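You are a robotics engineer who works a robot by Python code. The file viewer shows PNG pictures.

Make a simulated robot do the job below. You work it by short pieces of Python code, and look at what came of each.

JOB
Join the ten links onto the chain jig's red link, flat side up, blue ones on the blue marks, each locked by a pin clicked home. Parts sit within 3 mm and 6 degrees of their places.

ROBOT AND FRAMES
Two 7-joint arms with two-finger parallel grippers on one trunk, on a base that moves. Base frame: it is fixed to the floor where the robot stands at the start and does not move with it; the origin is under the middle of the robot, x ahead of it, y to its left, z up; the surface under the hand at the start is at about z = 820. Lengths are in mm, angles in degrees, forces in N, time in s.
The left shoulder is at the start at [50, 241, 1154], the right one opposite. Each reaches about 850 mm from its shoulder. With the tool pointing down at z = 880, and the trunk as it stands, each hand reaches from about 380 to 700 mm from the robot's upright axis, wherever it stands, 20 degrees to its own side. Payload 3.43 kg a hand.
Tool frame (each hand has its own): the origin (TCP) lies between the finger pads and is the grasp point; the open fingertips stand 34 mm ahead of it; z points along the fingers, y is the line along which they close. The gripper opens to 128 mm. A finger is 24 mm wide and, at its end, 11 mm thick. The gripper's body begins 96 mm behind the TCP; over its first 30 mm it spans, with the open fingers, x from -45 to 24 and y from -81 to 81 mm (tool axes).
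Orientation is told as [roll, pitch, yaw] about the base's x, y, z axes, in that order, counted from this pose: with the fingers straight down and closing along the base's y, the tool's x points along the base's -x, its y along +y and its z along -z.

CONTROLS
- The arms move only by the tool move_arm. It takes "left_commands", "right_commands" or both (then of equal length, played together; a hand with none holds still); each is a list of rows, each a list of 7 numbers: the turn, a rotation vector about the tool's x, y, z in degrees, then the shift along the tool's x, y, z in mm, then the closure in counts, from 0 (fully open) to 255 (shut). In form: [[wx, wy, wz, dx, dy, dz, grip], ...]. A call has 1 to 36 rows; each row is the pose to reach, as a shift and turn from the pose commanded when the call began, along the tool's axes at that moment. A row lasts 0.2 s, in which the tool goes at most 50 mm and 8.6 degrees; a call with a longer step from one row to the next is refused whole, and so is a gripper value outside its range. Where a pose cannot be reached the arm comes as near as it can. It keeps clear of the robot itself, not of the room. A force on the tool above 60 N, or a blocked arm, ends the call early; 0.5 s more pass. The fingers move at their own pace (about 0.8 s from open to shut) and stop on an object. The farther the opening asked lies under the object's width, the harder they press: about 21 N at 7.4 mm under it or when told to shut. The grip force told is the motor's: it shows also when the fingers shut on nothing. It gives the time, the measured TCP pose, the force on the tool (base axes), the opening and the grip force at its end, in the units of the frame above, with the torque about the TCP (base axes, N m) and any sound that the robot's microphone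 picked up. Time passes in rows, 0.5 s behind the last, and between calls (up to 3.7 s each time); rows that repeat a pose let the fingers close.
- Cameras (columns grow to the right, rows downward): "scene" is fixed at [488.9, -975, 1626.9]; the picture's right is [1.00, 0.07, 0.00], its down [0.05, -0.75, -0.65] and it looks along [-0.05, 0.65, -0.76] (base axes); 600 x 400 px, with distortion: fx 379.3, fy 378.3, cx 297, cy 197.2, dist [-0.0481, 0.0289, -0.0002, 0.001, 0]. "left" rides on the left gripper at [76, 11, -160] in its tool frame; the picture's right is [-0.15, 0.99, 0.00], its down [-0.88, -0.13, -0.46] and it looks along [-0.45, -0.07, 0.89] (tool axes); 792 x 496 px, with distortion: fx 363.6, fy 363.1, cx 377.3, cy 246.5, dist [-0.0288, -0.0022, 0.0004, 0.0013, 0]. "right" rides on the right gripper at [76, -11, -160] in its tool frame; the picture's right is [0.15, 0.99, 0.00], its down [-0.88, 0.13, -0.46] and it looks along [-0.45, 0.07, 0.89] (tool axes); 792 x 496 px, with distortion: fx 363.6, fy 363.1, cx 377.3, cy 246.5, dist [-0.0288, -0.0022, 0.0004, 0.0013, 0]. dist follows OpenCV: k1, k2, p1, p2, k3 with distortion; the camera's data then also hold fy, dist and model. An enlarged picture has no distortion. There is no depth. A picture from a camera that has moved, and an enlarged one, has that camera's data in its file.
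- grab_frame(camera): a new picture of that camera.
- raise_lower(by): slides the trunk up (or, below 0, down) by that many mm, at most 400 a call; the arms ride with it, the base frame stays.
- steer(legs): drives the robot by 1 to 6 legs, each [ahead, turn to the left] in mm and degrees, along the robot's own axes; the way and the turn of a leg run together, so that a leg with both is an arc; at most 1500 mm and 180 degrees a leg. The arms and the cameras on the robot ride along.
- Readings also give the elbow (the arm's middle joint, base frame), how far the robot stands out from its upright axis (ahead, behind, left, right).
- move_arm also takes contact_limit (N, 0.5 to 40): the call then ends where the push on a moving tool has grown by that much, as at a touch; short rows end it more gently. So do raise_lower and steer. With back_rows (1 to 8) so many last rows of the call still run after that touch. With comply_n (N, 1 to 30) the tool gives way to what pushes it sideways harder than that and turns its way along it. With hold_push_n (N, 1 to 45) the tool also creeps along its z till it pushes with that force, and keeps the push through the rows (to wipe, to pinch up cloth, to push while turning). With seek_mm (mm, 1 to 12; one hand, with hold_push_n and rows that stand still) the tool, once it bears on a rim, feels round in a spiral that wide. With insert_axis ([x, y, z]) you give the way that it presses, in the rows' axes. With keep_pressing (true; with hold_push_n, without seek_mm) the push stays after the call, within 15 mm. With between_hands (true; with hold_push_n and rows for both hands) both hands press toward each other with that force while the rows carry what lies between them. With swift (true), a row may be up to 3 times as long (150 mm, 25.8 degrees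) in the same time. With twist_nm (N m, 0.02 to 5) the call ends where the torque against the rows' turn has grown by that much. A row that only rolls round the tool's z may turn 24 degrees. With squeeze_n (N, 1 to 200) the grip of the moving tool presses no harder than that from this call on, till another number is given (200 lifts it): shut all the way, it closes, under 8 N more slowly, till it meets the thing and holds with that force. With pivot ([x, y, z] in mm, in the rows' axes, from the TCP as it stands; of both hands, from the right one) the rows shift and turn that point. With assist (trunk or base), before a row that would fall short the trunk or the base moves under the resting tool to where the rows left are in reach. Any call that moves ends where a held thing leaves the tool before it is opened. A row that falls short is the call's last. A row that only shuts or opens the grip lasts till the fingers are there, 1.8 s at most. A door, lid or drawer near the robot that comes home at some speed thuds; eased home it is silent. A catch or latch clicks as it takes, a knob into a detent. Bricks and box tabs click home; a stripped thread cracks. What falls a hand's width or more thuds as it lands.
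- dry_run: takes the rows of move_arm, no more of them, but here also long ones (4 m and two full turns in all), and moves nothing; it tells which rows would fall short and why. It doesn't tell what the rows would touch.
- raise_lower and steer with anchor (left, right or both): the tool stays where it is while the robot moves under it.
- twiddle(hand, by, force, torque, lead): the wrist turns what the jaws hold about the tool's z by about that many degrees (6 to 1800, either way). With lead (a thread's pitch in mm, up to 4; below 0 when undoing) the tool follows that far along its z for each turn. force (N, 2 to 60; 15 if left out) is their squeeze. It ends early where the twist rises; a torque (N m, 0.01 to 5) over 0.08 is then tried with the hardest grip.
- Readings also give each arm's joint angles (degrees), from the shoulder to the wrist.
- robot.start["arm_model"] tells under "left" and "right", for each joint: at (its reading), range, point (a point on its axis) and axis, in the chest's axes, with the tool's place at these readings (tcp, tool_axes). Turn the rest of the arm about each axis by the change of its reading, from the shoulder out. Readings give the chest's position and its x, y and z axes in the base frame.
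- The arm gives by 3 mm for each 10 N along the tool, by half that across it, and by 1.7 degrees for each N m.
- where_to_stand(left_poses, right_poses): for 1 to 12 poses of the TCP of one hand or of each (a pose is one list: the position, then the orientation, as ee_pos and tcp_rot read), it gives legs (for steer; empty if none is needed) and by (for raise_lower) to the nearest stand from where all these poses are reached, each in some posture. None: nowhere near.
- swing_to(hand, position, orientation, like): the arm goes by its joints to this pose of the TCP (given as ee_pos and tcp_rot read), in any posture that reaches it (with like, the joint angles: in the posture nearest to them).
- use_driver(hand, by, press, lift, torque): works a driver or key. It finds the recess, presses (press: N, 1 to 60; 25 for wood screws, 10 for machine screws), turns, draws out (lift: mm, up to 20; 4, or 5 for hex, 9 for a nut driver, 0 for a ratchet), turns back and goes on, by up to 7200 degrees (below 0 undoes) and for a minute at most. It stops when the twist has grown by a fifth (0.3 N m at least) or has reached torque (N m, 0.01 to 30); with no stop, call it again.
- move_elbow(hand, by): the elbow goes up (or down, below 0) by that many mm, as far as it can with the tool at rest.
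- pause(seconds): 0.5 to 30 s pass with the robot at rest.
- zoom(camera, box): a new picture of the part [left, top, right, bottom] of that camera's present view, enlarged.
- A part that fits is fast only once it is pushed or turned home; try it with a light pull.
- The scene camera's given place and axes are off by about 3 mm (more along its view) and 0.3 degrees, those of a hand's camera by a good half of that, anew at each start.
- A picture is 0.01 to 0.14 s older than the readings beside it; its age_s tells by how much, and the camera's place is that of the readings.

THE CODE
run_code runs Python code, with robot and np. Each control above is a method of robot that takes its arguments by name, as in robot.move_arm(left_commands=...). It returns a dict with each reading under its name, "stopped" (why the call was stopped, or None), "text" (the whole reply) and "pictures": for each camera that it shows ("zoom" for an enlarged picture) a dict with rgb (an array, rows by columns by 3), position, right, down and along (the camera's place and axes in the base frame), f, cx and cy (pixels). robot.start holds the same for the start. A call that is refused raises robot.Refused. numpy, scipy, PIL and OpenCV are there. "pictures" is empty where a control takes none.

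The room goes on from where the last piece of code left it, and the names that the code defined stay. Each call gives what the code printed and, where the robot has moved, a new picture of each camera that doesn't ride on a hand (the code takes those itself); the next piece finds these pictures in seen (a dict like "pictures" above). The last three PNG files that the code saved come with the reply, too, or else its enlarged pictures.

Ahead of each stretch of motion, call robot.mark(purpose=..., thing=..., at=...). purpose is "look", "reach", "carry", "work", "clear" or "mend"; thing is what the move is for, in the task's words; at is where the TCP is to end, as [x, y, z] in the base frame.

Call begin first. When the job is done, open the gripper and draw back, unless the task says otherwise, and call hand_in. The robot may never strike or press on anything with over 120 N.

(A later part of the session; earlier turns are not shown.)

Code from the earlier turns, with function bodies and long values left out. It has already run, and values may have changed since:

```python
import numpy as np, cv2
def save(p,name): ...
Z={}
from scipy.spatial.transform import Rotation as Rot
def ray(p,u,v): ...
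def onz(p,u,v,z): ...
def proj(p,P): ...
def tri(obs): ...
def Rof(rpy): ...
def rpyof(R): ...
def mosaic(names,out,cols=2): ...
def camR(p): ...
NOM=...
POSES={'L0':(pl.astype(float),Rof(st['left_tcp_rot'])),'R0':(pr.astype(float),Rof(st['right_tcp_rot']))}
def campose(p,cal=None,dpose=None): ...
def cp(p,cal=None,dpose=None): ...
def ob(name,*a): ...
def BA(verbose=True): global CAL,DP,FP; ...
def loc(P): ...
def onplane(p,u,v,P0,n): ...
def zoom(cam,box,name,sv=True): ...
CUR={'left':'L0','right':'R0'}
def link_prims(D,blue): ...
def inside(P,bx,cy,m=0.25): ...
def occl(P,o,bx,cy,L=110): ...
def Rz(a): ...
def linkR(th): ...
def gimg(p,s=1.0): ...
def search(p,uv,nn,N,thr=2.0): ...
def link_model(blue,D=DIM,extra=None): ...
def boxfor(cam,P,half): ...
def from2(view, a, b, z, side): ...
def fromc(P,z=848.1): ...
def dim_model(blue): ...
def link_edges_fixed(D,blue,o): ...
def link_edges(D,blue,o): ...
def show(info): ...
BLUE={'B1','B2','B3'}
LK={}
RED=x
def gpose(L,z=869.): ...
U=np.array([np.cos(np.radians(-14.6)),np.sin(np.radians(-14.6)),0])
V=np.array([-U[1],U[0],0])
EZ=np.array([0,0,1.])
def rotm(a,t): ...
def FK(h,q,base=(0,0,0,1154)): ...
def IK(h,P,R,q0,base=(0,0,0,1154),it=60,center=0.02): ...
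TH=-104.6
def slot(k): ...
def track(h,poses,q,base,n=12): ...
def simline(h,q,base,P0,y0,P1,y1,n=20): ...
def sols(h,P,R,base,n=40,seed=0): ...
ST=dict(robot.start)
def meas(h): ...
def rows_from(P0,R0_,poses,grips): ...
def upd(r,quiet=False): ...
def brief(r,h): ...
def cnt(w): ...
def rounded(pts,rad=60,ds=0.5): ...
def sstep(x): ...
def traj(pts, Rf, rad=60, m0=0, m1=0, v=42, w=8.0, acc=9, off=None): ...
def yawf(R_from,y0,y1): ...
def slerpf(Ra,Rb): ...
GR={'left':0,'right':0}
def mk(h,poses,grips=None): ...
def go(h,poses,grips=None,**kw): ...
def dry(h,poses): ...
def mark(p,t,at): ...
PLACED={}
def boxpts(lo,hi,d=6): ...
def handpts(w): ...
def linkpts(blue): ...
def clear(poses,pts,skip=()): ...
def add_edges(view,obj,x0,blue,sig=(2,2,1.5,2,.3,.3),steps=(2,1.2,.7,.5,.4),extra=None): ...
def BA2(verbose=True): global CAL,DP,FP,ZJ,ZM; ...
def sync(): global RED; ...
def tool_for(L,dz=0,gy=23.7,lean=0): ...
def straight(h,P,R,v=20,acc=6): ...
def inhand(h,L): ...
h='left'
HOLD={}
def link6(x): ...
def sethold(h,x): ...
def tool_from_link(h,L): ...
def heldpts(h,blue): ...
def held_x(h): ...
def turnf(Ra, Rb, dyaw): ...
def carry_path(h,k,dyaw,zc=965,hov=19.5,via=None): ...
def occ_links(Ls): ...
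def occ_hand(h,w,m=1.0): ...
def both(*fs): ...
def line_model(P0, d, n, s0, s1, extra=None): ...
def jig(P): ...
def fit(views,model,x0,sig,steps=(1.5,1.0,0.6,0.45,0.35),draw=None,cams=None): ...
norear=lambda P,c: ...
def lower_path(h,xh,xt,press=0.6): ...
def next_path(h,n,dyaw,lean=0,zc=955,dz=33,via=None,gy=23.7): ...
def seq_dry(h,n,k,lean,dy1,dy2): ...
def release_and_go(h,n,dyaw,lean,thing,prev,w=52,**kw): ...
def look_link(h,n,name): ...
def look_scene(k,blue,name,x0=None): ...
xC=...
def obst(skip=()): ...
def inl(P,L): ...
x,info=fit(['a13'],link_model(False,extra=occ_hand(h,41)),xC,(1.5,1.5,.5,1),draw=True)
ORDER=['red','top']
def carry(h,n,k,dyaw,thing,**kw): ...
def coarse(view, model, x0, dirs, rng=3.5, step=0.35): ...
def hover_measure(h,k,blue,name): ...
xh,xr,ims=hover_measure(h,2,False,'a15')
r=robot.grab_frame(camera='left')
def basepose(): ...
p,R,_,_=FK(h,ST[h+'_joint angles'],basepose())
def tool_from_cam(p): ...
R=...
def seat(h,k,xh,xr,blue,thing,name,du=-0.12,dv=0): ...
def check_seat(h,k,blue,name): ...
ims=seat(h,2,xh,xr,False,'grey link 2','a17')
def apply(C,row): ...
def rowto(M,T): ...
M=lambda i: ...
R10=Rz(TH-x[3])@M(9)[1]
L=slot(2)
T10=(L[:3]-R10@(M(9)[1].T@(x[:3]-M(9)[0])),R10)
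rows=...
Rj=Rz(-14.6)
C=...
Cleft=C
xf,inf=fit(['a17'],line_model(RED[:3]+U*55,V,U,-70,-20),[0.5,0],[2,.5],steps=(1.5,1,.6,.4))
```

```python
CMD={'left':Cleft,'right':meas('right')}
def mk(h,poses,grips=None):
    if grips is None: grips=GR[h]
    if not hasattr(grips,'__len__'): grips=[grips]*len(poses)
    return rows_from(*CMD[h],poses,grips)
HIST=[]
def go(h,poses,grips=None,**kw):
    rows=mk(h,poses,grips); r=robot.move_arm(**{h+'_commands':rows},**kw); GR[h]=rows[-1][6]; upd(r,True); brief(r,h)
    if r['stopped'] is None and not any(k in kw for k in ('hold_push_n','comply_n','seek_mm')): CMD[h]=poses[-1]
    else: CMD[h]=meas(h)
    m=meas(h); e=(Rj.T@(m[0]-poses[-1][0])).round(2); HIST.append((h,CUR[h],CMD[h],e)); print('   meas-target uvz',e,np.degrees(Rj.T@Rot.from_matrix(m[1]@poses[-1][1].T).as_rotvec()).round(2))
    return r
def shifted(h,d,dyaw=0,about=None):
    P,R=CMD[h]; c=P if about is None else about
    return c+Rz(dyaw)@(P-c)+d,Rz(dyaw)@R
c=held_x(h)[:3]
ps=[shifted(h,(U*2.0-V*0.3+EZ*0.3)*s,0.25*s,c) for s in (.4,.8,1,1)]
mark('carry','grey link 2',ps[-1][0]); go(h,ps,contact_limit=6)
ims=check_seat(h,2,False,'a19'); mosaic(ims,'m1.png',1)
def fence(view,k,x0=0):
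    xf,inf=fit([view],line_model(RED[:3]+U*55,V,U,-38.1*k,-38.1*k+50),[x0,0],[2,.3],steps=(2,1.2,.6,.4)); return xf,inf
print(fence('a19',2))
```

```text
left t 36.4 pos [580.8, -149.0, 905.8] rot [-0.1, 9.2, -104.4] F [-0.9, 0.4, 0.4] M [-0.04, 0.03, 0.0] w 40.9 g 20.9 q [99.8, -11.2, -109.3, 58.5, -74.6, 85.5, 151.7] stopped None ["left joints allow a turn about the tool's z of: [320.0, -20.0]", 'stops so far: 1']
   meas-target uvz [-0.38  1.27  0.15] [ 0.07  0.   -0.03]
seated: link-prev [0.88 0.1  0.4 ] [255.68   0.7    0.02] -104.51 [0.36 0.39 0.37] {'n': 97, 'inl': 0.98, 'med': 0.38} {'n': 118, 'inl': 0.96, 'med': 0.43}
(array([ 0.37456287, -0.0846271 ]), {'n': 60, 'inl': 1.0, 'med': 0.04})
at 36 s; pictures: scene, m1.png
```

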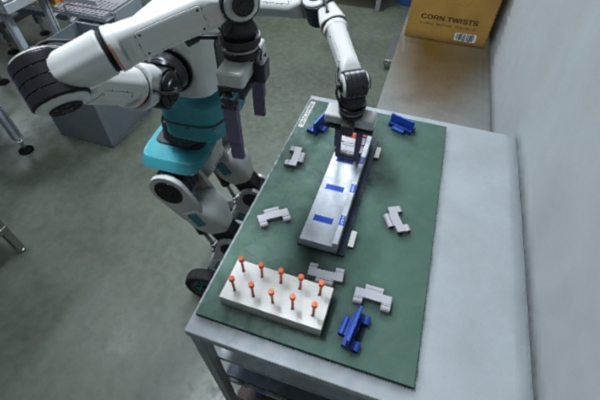

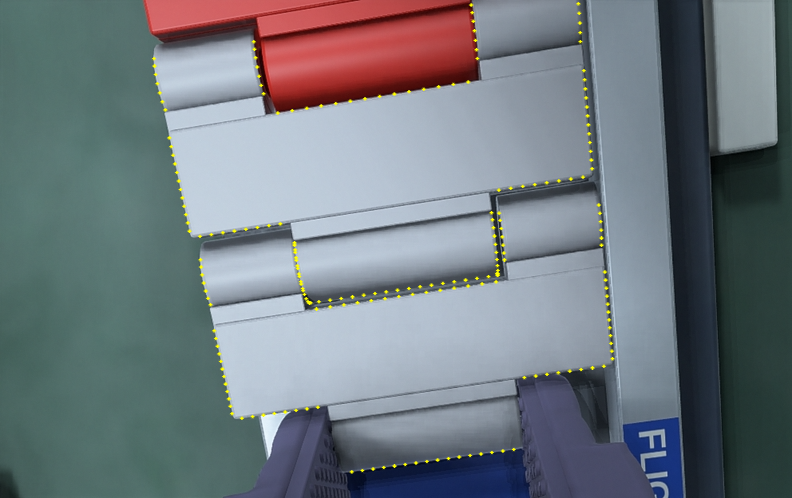

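```python
def next_path(h,n,dyaw,lean=0,zc=960,dz=33,via=None,gy=23.7,back=2.5):
    P0,Ra=CMD[h]; Pt,Rt=tool_for(LK[n],dz,gy=gy,lean=lean)
    a=P0-V*back; a[2]=zc; b=Pt.copy(); b[2]=zc
    if via is None: return traj([P0,a,b,Pt],turnf(Ra,Rt,dyaw),rad=[(34,60),(70,38)],m0=24,m1=20,acc=8)
    return traj([P0,a,via,b,Pt],turnf(Ra,Rt,dyaw),rad=[(34,60),90,(70,38)],m0=24,m1=20,acc=8)
def carry_path(h,k,dyaw,zc=975,hov=19.5,via=None):
    P0,Ra=CMD[h]; L=slot(k); L[2]+=hov; Pt,Rt=tool_from_link(h,L); Pt=Pt-BIAS[h]
    a=P0.copy(); a[2]=zc; b=Pt.copy(); b[2]=zc; pre=Pt+[0,0,5]
    if via is None: ps=traj([P0,a,b,Pt],turnf(Ra,Rt,dyaw),rad=[(65,70),(70,26)],m0=22,m1=26,acc=6.5)
    else: ps=traj([P0,a,via,b,Pt],turnf(Ra,Rt,dyaw),rad=[(65,70),90,(70,26)],m0=22,m1=26,acc=6.5)
    return ps,Pt
BIAS={'left':V*0.6-EZ*0.5,'right':np.zeros(3)}
def straight(h,P,R,v=20,acc=6):
    P0,Ra=CMD[h]; return traj([P0,P],slerpf(Ra,R),v=v,acc=acc)
def release_and_go(h,n,dyaw,lean,thing,prev,w=52,**kw):
    ps=next_path(h,n,dyaw,lean,**kw); print(len(ps),clear(ps,handpts(w))); t=dry(h,ps)
    if 'short' in t: print(t); return False
    mark('clear',prev,meas(h)[0]+[0,0,40]); go(h,[CMD[h]],[cnt(w)])
    mark('reach',thing,tool_for(LK[n],lean=lean)[0]); go(h,ps); return True
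def look_link(h,n,name):
    zoom(h,boxfor(h,LK[n][:3]+[0,0,8*(n in BLUE)],50),name,False); m=link_model(n in BLUE,extra=occ_hand(h,52))
    x,info=fit([name],m,coarse(name,m,LK[n],(U,V),2.8),(1.5,1.5,.7,1),steps=(.8,.6,.45,.35),draw=True); print(n,x.round(2),'was',LK[n].round(2),show(info)); return x,info['ims']
PLACED['C']=slot(2); ORDER.append('C')
t=seq_dry(h,'B2',3,0,-20.3,20.3); print(t)
if 'short' not in t[1] and release_and_go(h,'B2',-20.3,0,'first blue link','grey link 2'):
    xN,i1=look_link(h,'B2','a20'); x2,i2=look_scene(2,False,'a21'); mosaic(i1+i2,'m1.png')
```

```text
(12, 'every row is in reach')
13 2C 6fence 24fence 38fence 42fence 33clamp 34clamp 45fence 53B2 28B2 11B2 9B2 9B2
left t 37.4 pos [580.9, -148.9, 904.3] rot [-0.1, 9.2, -104.4] F [-0.1, -0.3, 0.4] M [0.02, -0.02, 0.01] w 51.8 g 0.0 q [99.7, -11.2, -109.4, 58.5, -74.7, 85.5, 151.7] stopped None ["left joints allow a turn about the tool's z of: [320.0, -20.0]", 'stops so far: 1']
   meas-target uvz [-0.3   1.39 -1.35] [ 0.07  0.   -0.03]
left t 40.4 pos [755.0, 24.0, 901.5] rot [-0.1, 0.2, -124.9] F [-0.3, 0.1, 0.2] M [0.01, 0.0, 0.0] w 51.8 g 0.0 q [93.6, 8.2, -105.5, 38.4, -76.1, 83.7, 93.5] stopped None ["left joints allow a turn about the tool's z of: [260.0, -80.0]", 'stops so far: 1']
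   meas-target uvz [ 1.29  0.04 -0.71] [ 0.22  0.02 -0.03]
B2 [ 768.31   43.71  847.6  -124.82] was [ 767.29   43.73  848.21 -124.87] {'n': 192, 'inl': 0.89, 'med': 0.46}
scene link 2 [0.61 0.44 0.  ] -104.2 {'n': 150, 'inl': 0.94, 'med': 0.46}
at 40 s; pictures: scene, m1.png
```

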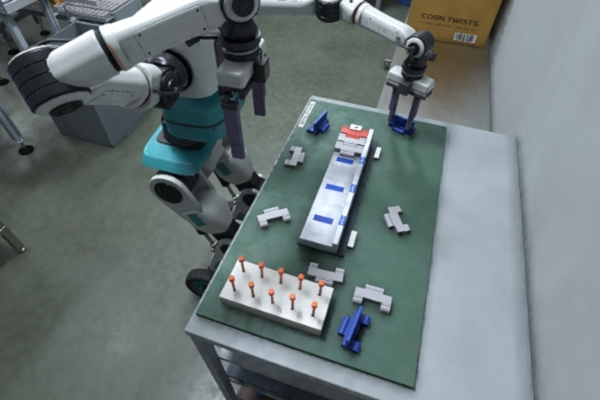

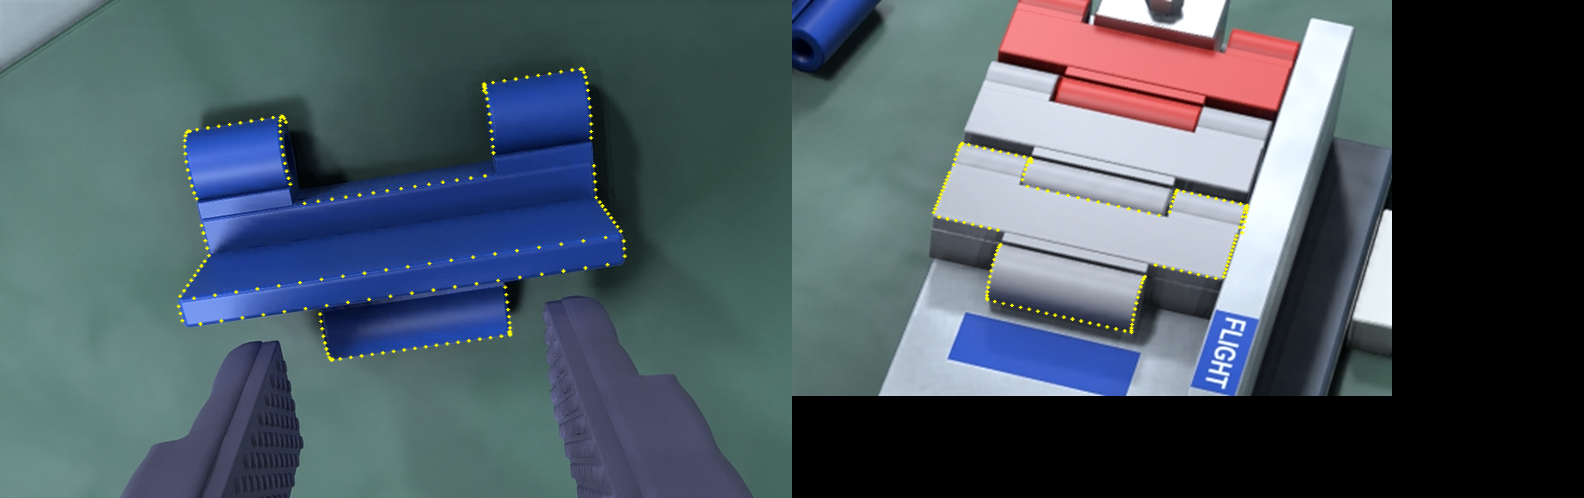

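```python
def rel_target(h,T,wgt=0.8):
    m=meas(h); return T[0]+wgt*(CMD[h][0]-m[0]),T[1]
def grasp(h,n,xN,thing,name,lean=0,gy=23.8):
    L=xN.copy(); L[2]=0.5*(xN[2]+848.1); T=rel_target(h,tool_for(L,gy=gy,lean=lean)); ps=straight(h,*T,v=14,acc=5)
    mark('reach',thing,T[0]); r=go(h,ps+[ps[-1]],[GR[h]]*len(ps)+[255])
    zoom(h,boxfor(h,xN[:3]+[0,0,8*(n in BLUE)],48),name,False); m=link_model(n in BLUE,extra=occ_hand(h,41))
    x,info=fit([name],m,coarse(name,m,L,(U,V),2.1),(1.5,1.5,.5,1),steps=(.7,.5,.35),draw=True); sethold(h,x); print('gripped',x.round(2),HOLD[h][0].round(2),show(info))
    ok=r['stopped'] is None and 39.5<r[h+'_gripper_width']<42 and info['inl']>0.7
    return ok,info['ims']
PLACED['C']=x2
ok,i0=grasp(h,'B2',xN,'first blue link','a22')
if ok and carry(h,'B2',3,20.2,'blue link 3'):
    xh,xr,ims=hover_measure(h,3,True,'a23'); print(fence('a23',3)); mosaic(i0+ims,'m1.png')
```

```text
left t 42.7 pos [755.7, 25.8, 868.7] rot [-0.1, 0.2, -124.9] F [1.0, -1.7, 0.4] M [0.02, 0.03, 0.02] w 40.7 g 21.9 q [90.5, 7.6, -106.0, 37.3, -77.0, 80.8, 93.0] stopped None ["left joints allow a turn about the tool's z of: [260.0, -80.0]", 'stops so far: 1']
   meas-target uvz [ 1.57  1.85 -0.72] [ 0.22  0.02 -0.08]
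gripped [ 769.06   45.18  847.28 -124.82] [23.46 -0.09 21.5 ] {'n': 173, 'inl': 0.83, 'med': 0.77}
16 3mat 14mat 30mat 52mat 74fence 66fence 57fence 45clamp 43clamp 50clamp 54fence 49fence 34fence 18fence 8fence 4fence
left t 46.3 pos [572.6, -181.3, 924.0] rot [-0.3, -0.1, -104.8] F [0.0, 0.1, -1.1] M [-0.05, -0.02, -0.02] w 40.7 g 21.2 q [100.3, -9.5, -105.7, 59.8, -71.9, 80.6, 151.0] stopped None ["left joints allow a turn about the tool's z of: [320.0, -20.0]", 'stops so far: 1']
   meas-target uvz [0.76 0.66 0.22] [-0.3   0.2  -0.12]
held [ 0.78 -0.15 19.63] [255.26  -0.28  -0.17] {'n': 173, 'inl': 0.92, 'med': 0.42} inhand [23.37 -0.04 21.97]
prev [ 1.05 -0.69 -0.03] -104.46 {'n': 119, 'inl': 0.97, 'med': 0.48}
(array([0.91383063, 0.00705857]), {'n': 60, 'inl': 1.0, 'med': 0.06})
at 46 s; pictures: scene, m1.png
```

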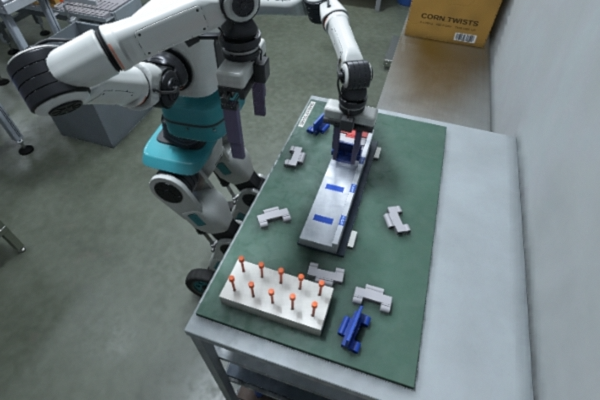

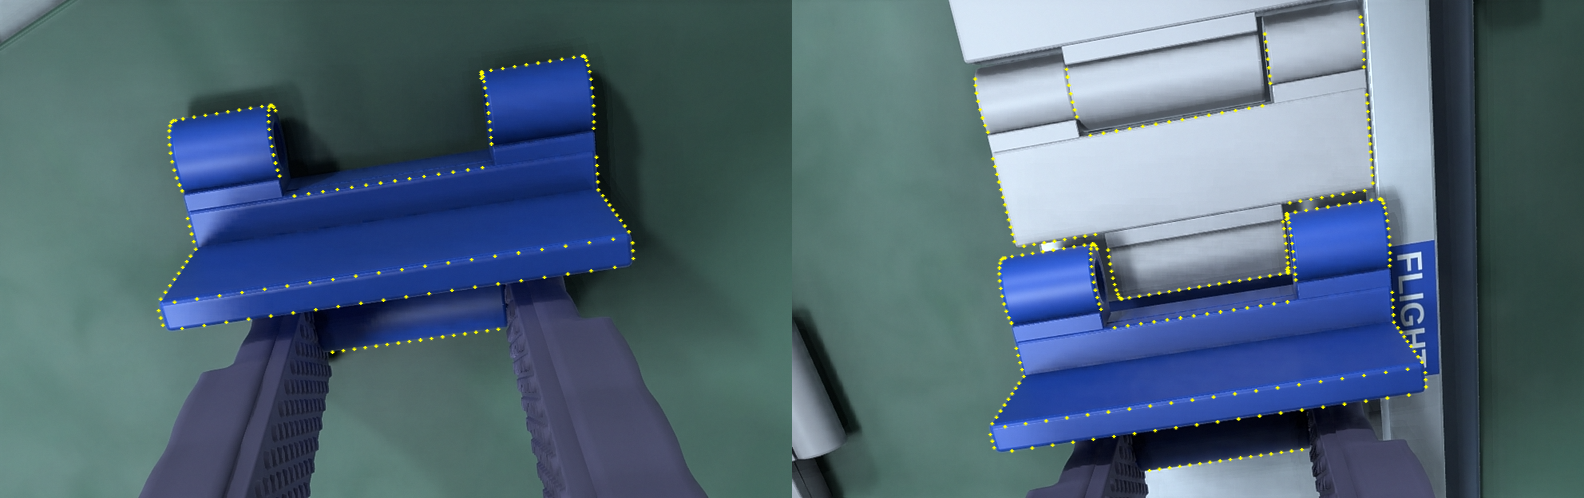

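```python
def lower_path(h,xh,xt,press=0.5):
    sethold(h,xh); L=np.array([xt[0],xt[1],xt[2]-press,TH]); Pt,Rt=tool_from_link(h,L); m=meas(h); P0,Ra=CMD[h]
    # turn about the link's centre; correct only most of the small tilt
    rv=Rot.from_matrix(Rt@m[1].T).as_rotvec()*np.array([.5,.5,.9]); d=L[:3]-xh[:3]; c=P0+(xh[:3]-m[0]); out=[]
    for a,b in [(0.8,0.03),(1,0.15),(1,0.37),(1,0.62),(1,0.83),(1,0.95),(1,1)]:
        Q=Rot.from_rotvec(rv*a).as_matrix(); out.append((c+Q@(P0-c)+d*[a,a,b],Q@Ra))
    return out
ims=seat(h,3,xh,xr,True,'blue link 3','a24',du=-0.25); print(fence('a24',3)); mosaic(ims,'m1.png',1)
```

```text
[ -0.09  -0.14  -0.13  -0.56   0.07  20.12 255.  ]
left t 47.9 pos [573.2, -181.4, 905.4] rot [0.0, 0.2, -104.8] F [-0.3, 2.0, 5.2] M [0.12, 0.14, -0.05] w 40.7 g 21.3 q [98.6, -10.0, -107.1, 59.7, -73.1, 78.9, 151.3] stopped None ["left joints allow a turn about the tool's z of: [320.0, -20.0]", 'stops so far: 1']
   meas-target uvz [1.33 1.2  1.74] [ 0.14 -0.01 -0.24]
[ 571.6 -182.2  903.7]
seated: link-prev [-0.14  0.29  0.94] [255.17  -0.94   0.09] -104.33 [1.56 0.16 0.99] {'n': 130, 'inl': 0.83, 'med': 0.52} {'n': 114, 'inl': 0.96, 'med': 0.28}
(array([ 1.63478497, -0.0231762 ]), {'n': 60, 'inl': 1.0, 'med': 0.05})
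at 48 s; pictures: scene, m1.png
```

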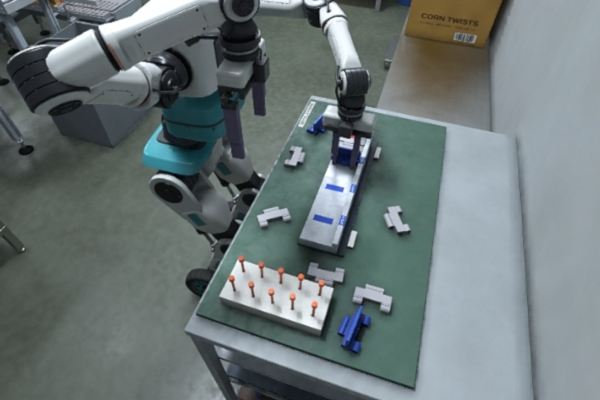

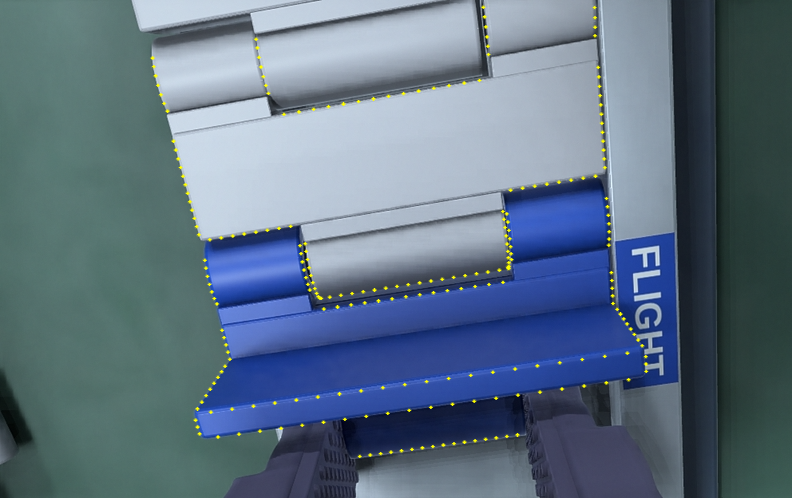

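```python
PLACED['B2']=slot(3); ORDER.append('B2')
P0,Ra=CMD[h]; Pp=np.array([500,320,1000.]); a=P0-V*3; a[2]=1000
ps=traj([P0,a,Pp],turnf(Ra,Rof([0,0,-130]),-25.4),rad=[(55,120)],m0=40,acc=9); print(len(ps),clear(ps,handpts(52))); t=dry(h,ps); print(t)
if 'short' not in t:
    mark('clear','blue link 3',Pp); go(h,[CMD[h]],[cnt(52)]); go(h,ps)
    x3,i2=look_scene(3,True,'a25'); mosaic(i2,'m1.png',1)
b=basepose(); q0=np.array(ST['right_joint angles']); Pt,Rt=tool_for(LK['A'],130)
for seed in ([80,25,-88,110,-100,90,-88],[95,25,-100,110,-88,85,-88]):
    q1,e,a,pts=IK('right',Pt,Rt,seed,b,center=0); print(q1.round(0),e,pts[3].round(0))
    for s in np.linspace(0,1,7):
        p,R,_,pts=FK('right',q0+(q1-q0)*s,b); print('  ',p.round(0),R[:,2].round(2),pts[3].round(0))
```

```text
19 3B2 7B2 11B2 23B2 42B2 59B2 77clamp 71clamp 74clamp 85clamp 90B1 99 99 99 99 99 99 99 99
every row is in reach
left t 49.1 pos [573.2, -181.4, 905.3] rot [0.0, 0.2, -104.8] F [0.4, -0.3, 0.1] M [-0.02, -0.01, 0.01] w 51.8 g 0.1 q [98.7, -9.9, -107.0, 59.8, -73.1, 78.8, 151.4] stopped None ["left joints allow a turn about the tool's z of: [320.0, -20.0]", 'stops so far: 1']
   meas-target uvz [1.33 1.2  1.64] [ 0.14 -0.01 -0.24]
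left t 53.3 pos [500.4, 320.3, 999.5] rot [0.1, 0.0, -130.0] F [0.3, -0.4, 0.8] M [0.01, 0.02, 0.0] w 51.8 g 0.0 q [117.6, 86.8, -101.7, 122.7, -80.0, 102.4, 96.3] stopped None ["left joints allow a turn about the tool's z of: [260.0, -70.0]", 'stops so far: 1']
   meas-target uvz [ 0.31  0.39 -0.5 ] [-0.04 -0.09 -0.  ]
scene link 3 [0.38 0.76 0.  ] -104.6 {'n': 162, 'inl': 0.86, 'med': 0.56}
[ 92.  26. -77. 114. -82. 102. -90.] 3.5040636720219573e-13 [ 384. -419. 1170.]
   [ 355. -375. 1162.] [-0. -0. -1.] [  98. -513. 1326.]
   [ 353. -418. 1125.] [ 0.08  0.19 -0.98] [  68. -548. 1245.]
   [ 373. -409. 1074.] [ 0.09  0.37 -0.92] [  88. -564. 1162.]
   [ 410. -355. 1035.] [ 0.04  0.48 -0.87] [ 151. -560. 1102.]
   [ 441. -272. 1018.] [-0.06  0.47 -0.88] [ 238. -534. 1083.]
   [ 454. -189. 1010.] [-0.1   0.3  -0.95] [ 324. -486. 1109.]
   [ 456. -134.  999.] [ 0.  0. -1.] [ 384. -419. 1170.]
[104.  27. -90. 114. -75.  91. -92.] 1.2710574864626038e-13 [ 373. -423. 1225.]
   [ 355. -375. 1162.] [-0. -0. -1.] [  98. -513. 1326.]
   [ 356. -413. 1126.] [ 0.1   0.22 -0.97] [  65. -547. 1245.]
   [ 382. -398. 1080.] [ 0.13  0.42 -0.9 ] [  87. -564. 1164.]
   [ 421. -334. 1049.] [ 0.07  0.54 -0.84] [ 154. -561. 1110.]
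   [ 448. -246. 1035.] [-0.04  0.52 -0.85] [ 244. -536. 1104.]
   [ 453. -167. 1021.] [-0.09  0.34 -0.94] [ 325. -489. 1148.]
   [ 456. -134.  999.] [ 0.  0. -1.] [ 373. -423. 1225.]
at 53 s; pictures: scene, m1.png
```

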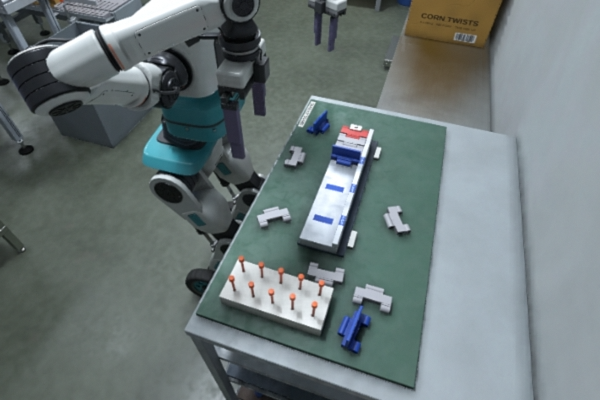

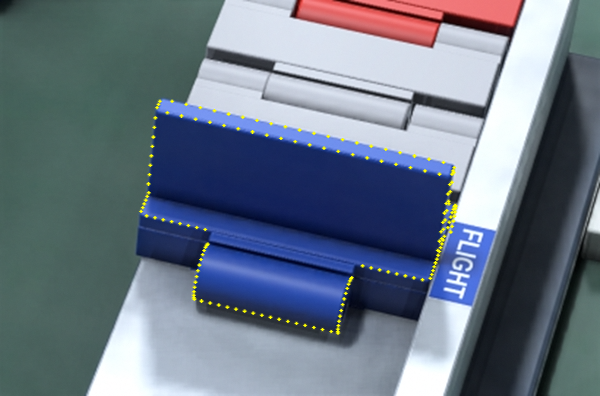

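```python
h='right'; PLACED['B2']=x3
Pt,Rt=tool_for(LK['A'],120)
mark('reach','third grey link',tool_for(LK['A'])[0])
r=robot.swing_to(hand='right',position=[float(a) for a in Pt],orientation=[0.,0.,float(LK['A'][3])],like=[88,25,-80,114,-88,98,-90]); upd(r,True); brief(r,h)
CMD[h]=(Pt,Rt); print('err',meas(h)[0]-Pt)
if r['stopped'] is None and np.linalg.norm(meas(h)[0]-Pt)<4:
    ps=straight(h,*tool_for(LK['A'],33),v=25,acc=7); print(clear(ps,handpts(128)))
    go(h,ps,[cnt(52)]*len(ps))
    xN,i1=look_link(h,'A','b1'); mosaic(i1,'m1.png',1)
```

```text
Traceback (most recent call last):
  File "code48", line 5, in <module>
    r=robot.swing_to(hand='right',position=[float(a) for a in Pt],orientation=[0.,0.,float(LK['A'][3])],like=[88,25,-80,114,-88,98,-90]); upd(r,True); brief(r,h)
Refused: it found no way there; nothing moved
at 53 s; pictures: scene
```

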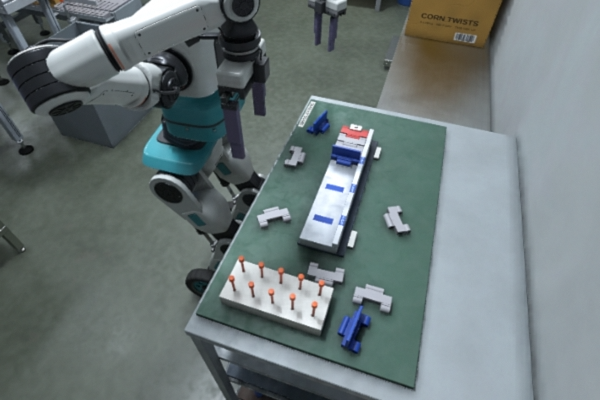

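```python
for dz in (120,33,0):
    T=tool_for(LK['A'],dz); print(dz,dry('right',[T])); print(robot.where_to_stand(right_poses=[[*map(float,T[0]),0.,0.,float(LK['A'][3])]])['text'])
for n,dz in (('B',120),('B',0),('B1',100)):
    T=tool_for(LK[n],dz); print(n,dz,dry('right',[T])); print(robot.where_to_stand(right_poses=[[*map(float,T[0]),0.,0.,float(LK[n][3])]])['text'])
```

```text
120 right hand would fall short: row 1 (row 1: joint 1, 2 at its end (1 is at the shoulder); short by 39.0 mm and 0.0 degrees; another posture of the arm reaches the last pose; with assist the robot looks for a place from which the rows are in reach)
legs: []
by: 0.0
33 right hand would fall short: row 1 (row 1: joint 1, 2 at its end (1 is at the shoulder); short by 59.0 mm and 0.0 degrees; another posture of the arm reaches the last pose; with assist the robot looks for a place from which the rows are in reach)
legs: []
by: 0.0
0 right hand would fall short: row 1 (row 1: joint 1, 2 at its end (1 is at the shoulder); short by 72.0 mm and 0.0 degrees; another posture of the arm reaches the last pose; with assist the robot looks for a place from which the rows are in reach)
legs: []
by: 0.0
B 120 right hand would fall short: row 1 (row 1: joint 1, 7 at its end (1 is at the shoulder); short by 103.0 mm and 70.0 degrees; another posture of the arm reaches the last pose; with assist the robot looks for a place from which the rows are in reach)
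legs: []
by: 0.0
B 0 right hand would fall short: row 1 (row 1: joint 1, 7 at its end (1 is at the shoulder); short by 175.0 mm and 72.0 degrees; another posture of the arm reaches the last pose; with assist the robot looks for a place from which the rows are in reach)
legs: []
by: 0.0
B1 100 right hand would fall short: row 1 (row 1: joint 2 at its end (1 is at the shoulder); short by 215.0 mm and 8.0 degrees; another posture of the arm reaches the last pose; with assist the robot looks for a place from which the rows are in reach)
legs: []
by: 0.0
at 53 s; pictures: scene
```

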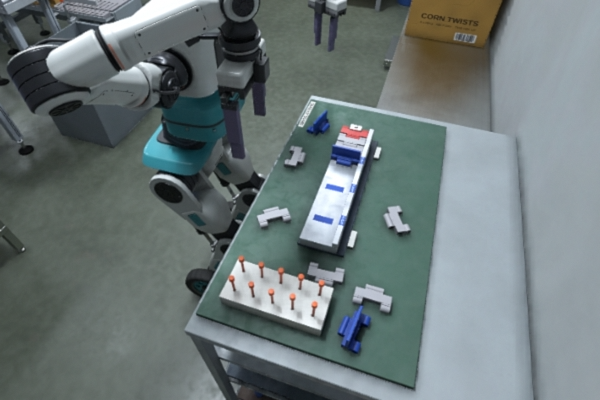

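```python
done=False
for dz in (120,170,220):
    Pt,Rt=tool_for(LK['A'],dz)
    for seed in ([75,25,-62,114,-95,105,-90],[92,26,-77,114,-82,102,-90],[104,27,-90,114,-75,91,-92],[115,22,-105,114,-68,80,-95]):
        q1,e,a,pts=IK('right',Pt,Rt,seed,basepose(),center=0)
        if e>0.5: continue
        try:
            r=robot.swing_to(hand='right',position=[float(a) for a in Pt],orientation=[0.,0.,float(LK['A'][3])],like=[float(a) for a in q1]); done=True
        except robot.Refused as ex: print(dz,q1.round(0),ex)
        if done: break
    if done: break
if done:
    upd(r,True); brief(r,h); CMD[h]=(Pt,Rt); print('err',meas(h)[0]-Pt)
```

```text
120 [ 79.  22. -65. 114. -91. 113. -89.] it found no way there; nothing moved
120 [ 91.  26. -78. 114. -83. 101. -90.] it found no way there; nothing moved
right t 60.5 pos [455.5, -134.3, 989.4] rot [-0.1, 0.1, -10.6] F [-0.2, 0.3, -0.3] M [-0.02, 0.02, 0.0] w 128.3 g 0.0 q [104.8, 27.3, -92.3, 114.5, -76.0, 88.7, -92.2] stopped None ['stops so far: 1']
err [-0.71161561 -0.19149928  0.1895601 ]
at 61 s; pictures: scene
```

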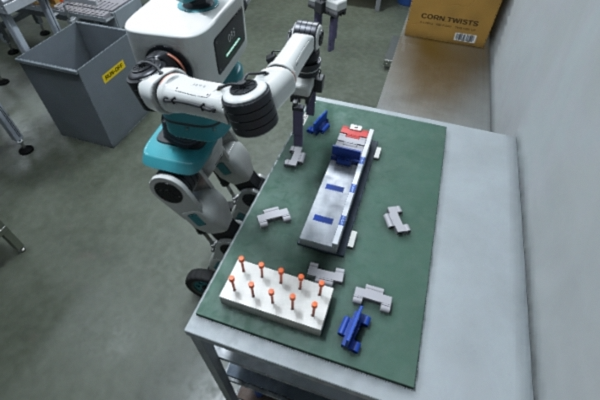

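```python
print(seq_dry(h,'A',4,0,0,-94) if False else '')
ps=straight(h,*tool_for(LK['A'],33),v=22,acc=6); print(len(ps),clear(ps,handpts(100)))
g=tool_for(LK['A']); up=tool_for(LK['A'],100); e=tool_for(slot(4),70); f=turnf(up[1],e[1],-94)
t=dry(h,ps+[g,up]+[(up[0]+(e[0]-up[0])*s,f(s)) for s in (.25,.5,.75,1)]+[tool_for(slot(4))]); print(t)
if 'short' not in t:
    go(h,ps,[cnt(52)]*len(ps))
    xN,i1=look_link(h,'A','b1'); mosaic(i1,'m1.png',1); save(robot.grab_frame(camera=h)['pictures'][h],'full.png')
```

```text
8 92B2 89B2 81B1 64A 46A 33A 25A 22A
every row is in reach
right t 62.5 pos [457.2, -133.0, 901.6] rot [-0.1, 0.1, -10.6] F [-0.3, -0.2, -0.3] M [0.0, -0.02, 0.01] w 52.1 g 0.1 q [95.9, 26.5, -99.3, 115.6, -88.0, 81.7, -90.4] stopped None ["right joints allow a turn about the tool's z of: [260.0, -80.0]", 'stops so far: 1']
   meas-target uvz [ 0.68  1.32 -0.61] [-0.11  0.09 -0.  ]
A [ 432.63 -129.55  846.79  -10.76] was [ 432.92 -129.75  848.21  -10.6 ] {'n': 159, 'inl': 0.97, 'med': 0.22}
at 63 s; pictures: scene, m1.png, full.png
```

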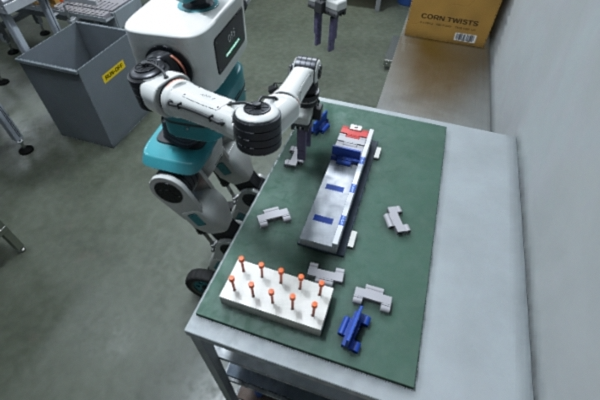

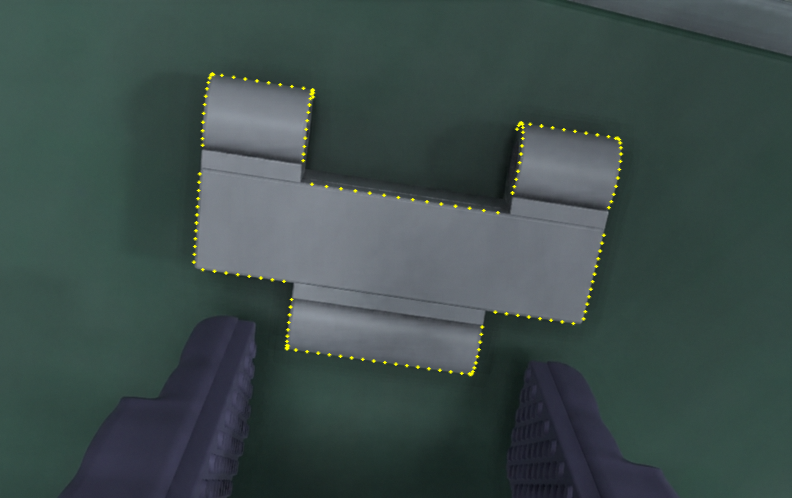

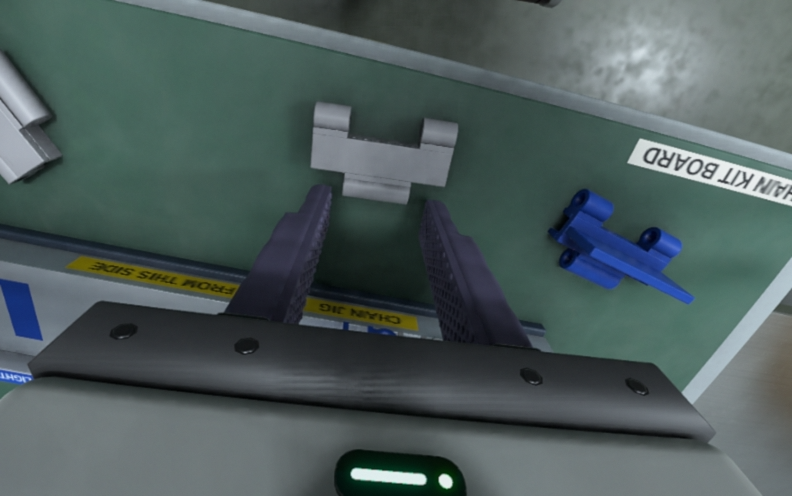

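```python
TODO=[('a9','C'),('a20','B2'),('b1','A')]
zoom(h,boxfor(h,LK['B1'][:3]+[0,0,10],55),'b1b',False); TODO.append(('b1b','B1'))
ok,i0=grasp(h,'A',xN,'third grey link','b2')
if ok and carry(h,'A',4,-93.8,'grey link 4'):
    xh,xr,ims=hover_measure(h,4,False,'b3'); print(fence('b3',4)); mosaic(i0+ims,'m1.png')
```

```text
right t 64.3 pos [454.1, -133.8, 868.9] rot [-0.1, 0.2, -10.6] F [-0.6, -0.2, 0.1] M [0.0, -0.01, 0.03] w 40.8 g 20.6 q [92.3, 26.2, -102.2, 115.4, -92.7, 79.0, -89.8] stopped None ["right joints allow a turn about the tool's z of: [260.0, -80.0]", 'stops so far: 1']
   meas-target uvz [-1.35  0.76 -0.03] [-0.11  0.19  0.16]
gripped [ 431.78 -129.79  847.68  -10.79] [22.61 -0.13 21.3 ] {'n': 128, 'inl': 0.98, 'med': 0.27}
20 3mat 13mat 30mat 48mat 62mat 60B2 50B2 40B2 32B2 28B2 25B2 24B2 24B2 23B2 21B2 16B2 9B2 9B2 8fence 4fence
right t 68.7 pos [564.0, -218.2, 923.5] rot [0.2, 0.3, -104.4] F [-0.6, 1.0, -1.3] M [-0.04, -0.02, -0.02] w 40.9 g 20.5 q [99.7, 31.2, -102.7, 94.6, -82.4, 81.4, -23.1] stopped None ["right joints allow a turn about the tool's z of: [200.0, -150.0]", 'stops so far: 1']
   meas-target uvz [ 1.6  -0.57  0.42] [ 0.1  -0.3   0.01]
held [ 1.65 -0.49 19.86] [255.47  -0.73   0.26] {'n': 130, 'inl': 0.95, 'med': 0.17} inhand [22.65 -0.18 21.39]
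prev [ 1.22 -0.95 -0.09] -104.55 {'n': 172, 'inl': 0.94, 'med': 0.55}
(array([ 1.49320334, -0.0849502 ]), {'n': 60, 'inl': 1.0, 'med': 0.09})
at 69 s; pictures: scene, m1.png
```

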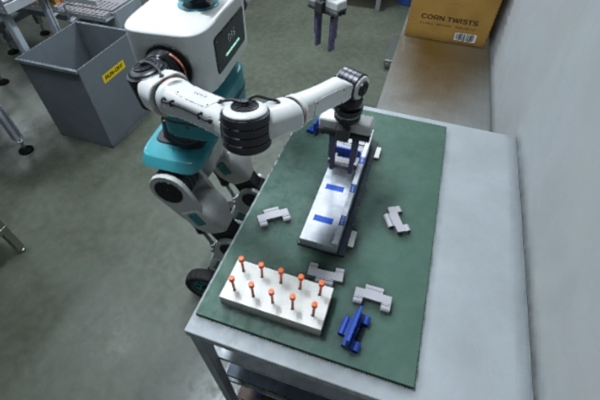

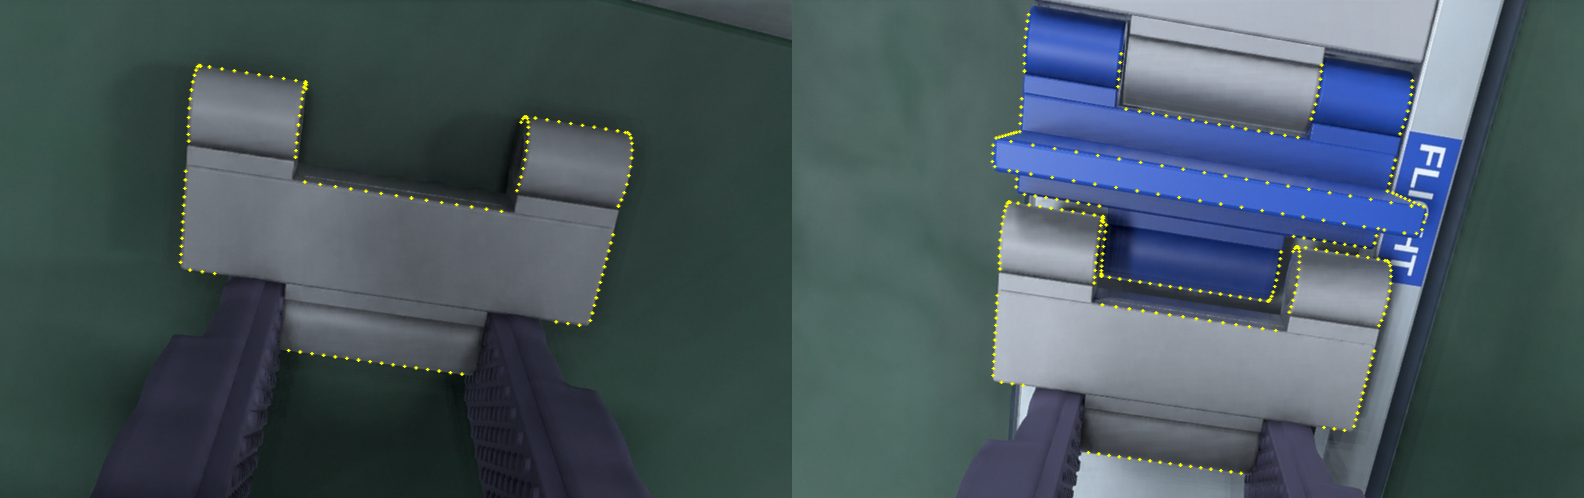

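```python
ims=seat(h,4,xh,xr,False,'grey link 4','b4',du=0.0,dv=-0.25); print(fence('b4',4)); mosaic(ims,'m1.png',1)
```

```text
[  0.13  -0.37   0.07  -0.64  -0.37  20.29 255.  ]
right t 70.4 pos [561.7, -218.3, 902.4] rot [0.0, 0.2, -104.4] F [-1.1, -0.6, 2.1] M [0.0, -0.08, 0.02] w 40.9 g 21.4 q [97.7, 31.1, -103.6, 94.6, -83.9, 79.9, -22.9] stopped None ["right joints allow a turn about the tool's z of: [210.0, -150.0]", 'stops so far: 1']
   meas-target uvz [-0.2  -0.68 -0.39] [ 0.37 -0.23  0.08]
[ 562.1 -217.7  902.8]
seated: link-prev [-0.83 -0.75 -0.98] [255.34   0.17  -0.02] -104.97 [-0.69 -1.34 -1.42] {'n': 92, 'inl': 0.99, 'med': 0.29} {'n': 168, 'inl': 0.93, 'med': 0.62}
(array([ 0.64388808, -0.12644228]), {'n': 60, 'inl': 1.0, 'med': 0.08})
at 70 s; pictures: scene, m1.png
```

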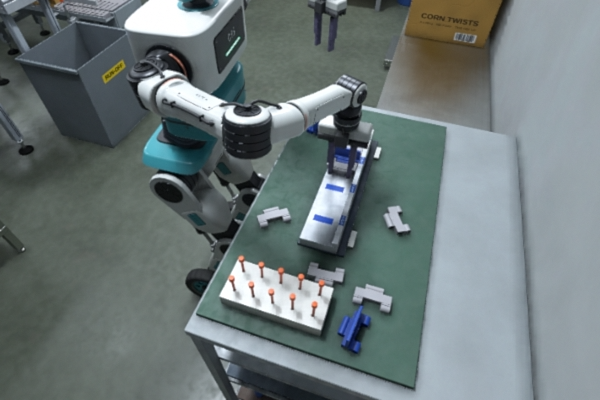

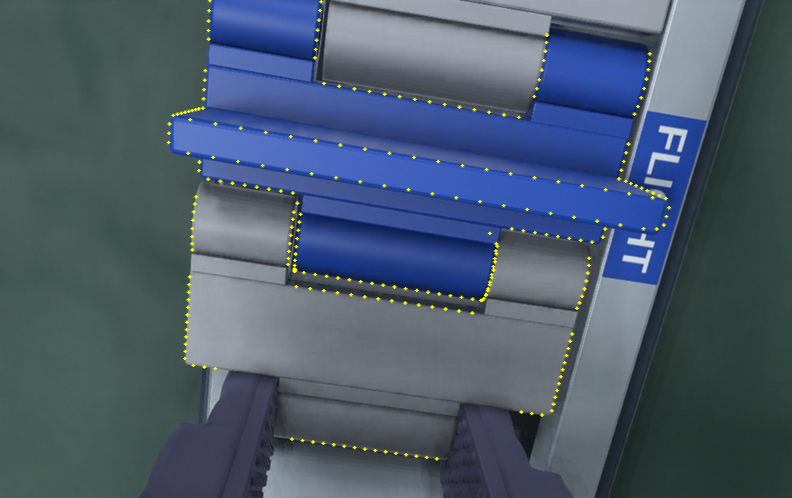

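```python
print('a14',fence('a14',2,2),'a15',fence('a15',2,2))
ims=check_seat(h,4,False,'b5'); print(fence('b5',4))
for n in ['b3','b4','b5']:
    P,R=tool_from_cam(Z[n]); P2,R2=POSES[Z[n]['pose']]; print(n,(Rj.T@(P-P2)).round(2),np.degrees(Rj.T@Rot.from_matrix(R@R2.T).as_rotvec()).round(2))
print(ST['chest position'],ST['chest axes'])
```

```text
a14 (array([ 2.12537621, -0.03356184]), {'n': 60, 'inl': 1.0, 'med': 0.03}) a15 (array([ 2.12882558, -0.03574752]), {'n': 60, 'inl': 1.0, 'med': 0.04})
seated: link-prev [-0.83 -0.75 -0.98] [255.34   0.17  -0.02] -104.97 [-0.69 -1.34 -1.42] {'n': 92, 'inl': 0.99, 'med': 0.29} {'n': 168, 'inl': 0.93, 'med': 0.61}
(array([ 0.64333342, -0.12611937]), {'n': 60, 'inl': 1.0, 'med': 0.08})
b3 [-0.13  1.7  -1.73] [ 0.14 -0.03 -0.06]
b4 [0.73 0.19 0.6 ] [0.01 0.1  0.03]
b5 [0.73 0.19 0.6 ] [0.01 0.1  0.03]
[110.5, -9.5, 1157.3] [[0.9864, -0.1641, 0.0002], [0.1641, 0.9864, 0.0], [-0.0002, 0.0, 1.0]]
at 70 s; pictures: 182_zoom.png
```

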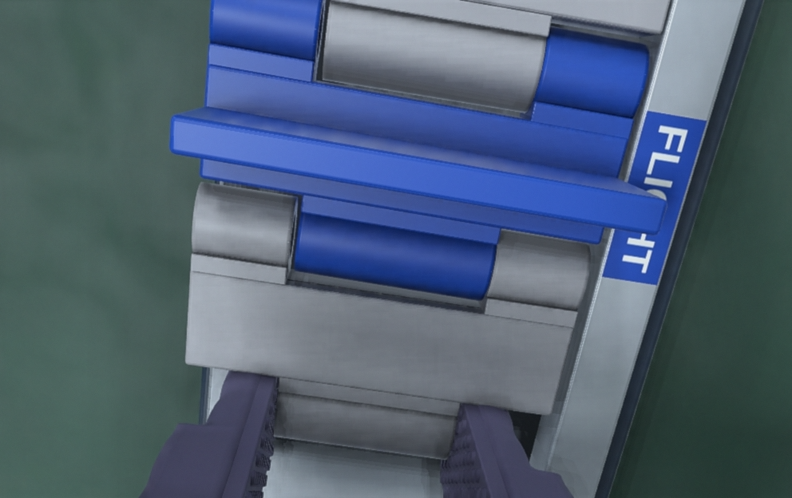

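```python
c=held_x(h)[:3]
ps=[shifted(h,(U*1.3+V*0.65+EZ*0.3)*s,0.05*s,c) for s in (.5,1,1)]
mark('carry','grey link 4',ps[-1][0]); go(h,ps,contact_limit=6)
ims=check_seat(h,4,False,'b6'); mosaic(ims,'m1.png',1); print(fence('b6',4))
PLACED['A']=slot(4); ORDER.append('A')
print(seq_dry(h,'B',5,0,-142.6,142.6))
```

```text
right t 71.2 pos [563.1, -217.6, 902.9] rot [-0.1, 0.1, -104.4] F [-0.8, -0.1, 0.1] M [0.0, 0.03, -0.01] w 40.9 g 20.9 q [97.7, 30.9, -103.6, 94.1, -83.8, 80.0, -23.2] stopped None ["right joints allow a turn about the tool's z of: [210.0, -150.0]", 'stops so far: 1']
   meas-target uvz [-0.34 -0.3  -0.19] [ 0.27 -0.13  0.03]
seated: link-prev [ 0.59 -0.51 -0.63] [255.41   0.36  -0.08] -104.94 [ 0.45 -0.33 -0.93] {'n': 87, 'inl': 0.98, 'med': 0.24} {'n': 166, 'inl': 0.91, 'med': 0.44}
(array([ 0.36510427, -0.07287936]), {'n': 60, 'inl': 1.0, 'med': 0.06})
(16, 'every row is in reach')
at 71 s; pictures: scene, m1.png
```

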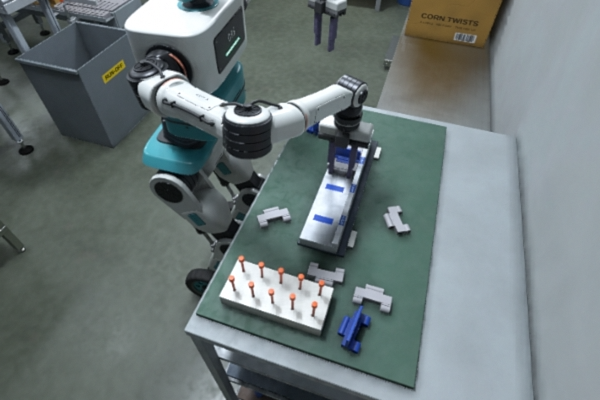

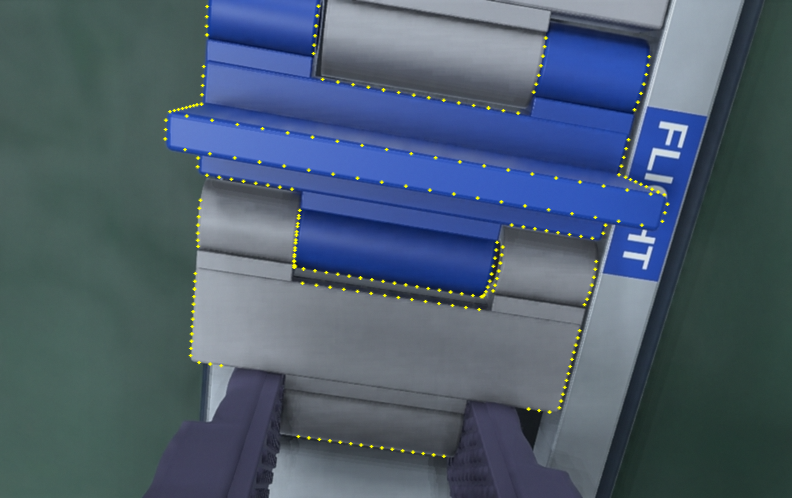

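```python
if release_and_go(h,'B',-142.6,0,'fourth grey link','grey link 4',gy=24.2):
    xN,i1=look_link(h,'B','b7'); x4,i2=look_scene(4,False,'b8'); mosaic(i1+i2,'m1.png'); TODO.append(('b7','B'))
```

```text
25 1A 4A 23fence 36A 43A 51A 56A 59bed 59bed 59bed 59bed 59bed 60bed 64bed 69bed 70bed 71bed 73bed 74bed 73B 68B 56B 37B 25B 20B
right t 72.0 pos [563.1, -217.3, 902.9] rot [0.0, -0.3, -104.3] F [-0.6, 0.2, 1.2] M [0.0, 0.02, -0.05] w 51.9 g 0.1 q [97.8, 30.6, -103.7, 94.1, -84.0, 80.2, -22.8] stopped None ["right joints allow a turn about the tool's z of: [210.0, -150.0]", 'stops so far: 1']
   meas-target uvz [-0.41 -0.01 -0.19] [-0.13 -0.23  0.13]
right t 77.4 pos [379.2, -339.5, 902.6] rot [-0.2, 0.1, 112.9] F [-0.4, -0.4, 0.5] M [-0.03, 0.0, 0.0] w 51.9 g 0.1 q [111.6, 71.7, -117.5, 134.7, -90.3, 80.3, 119.0] stopped None ["right joints allow a turn about the tool's z of: [50.0, -290.0]", 'stops so far: 1']
   meas-target uvz [-0.5  -2.15  0.39] [ 0.04 -0.22  0.08]
B [ 388.82 -362.22  847.84  112.71] was [ 389.61 -359.85  848.21  112.82] {'n': 152, 'inl': 0.91, 'med': 0.29}
scene link 4 [0.33 0.66 0.  ] -104.12 {'n': 147, 'inl': 0.95, 'med': 0.31}
at 77 s; pictures: scene, m1.png
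```

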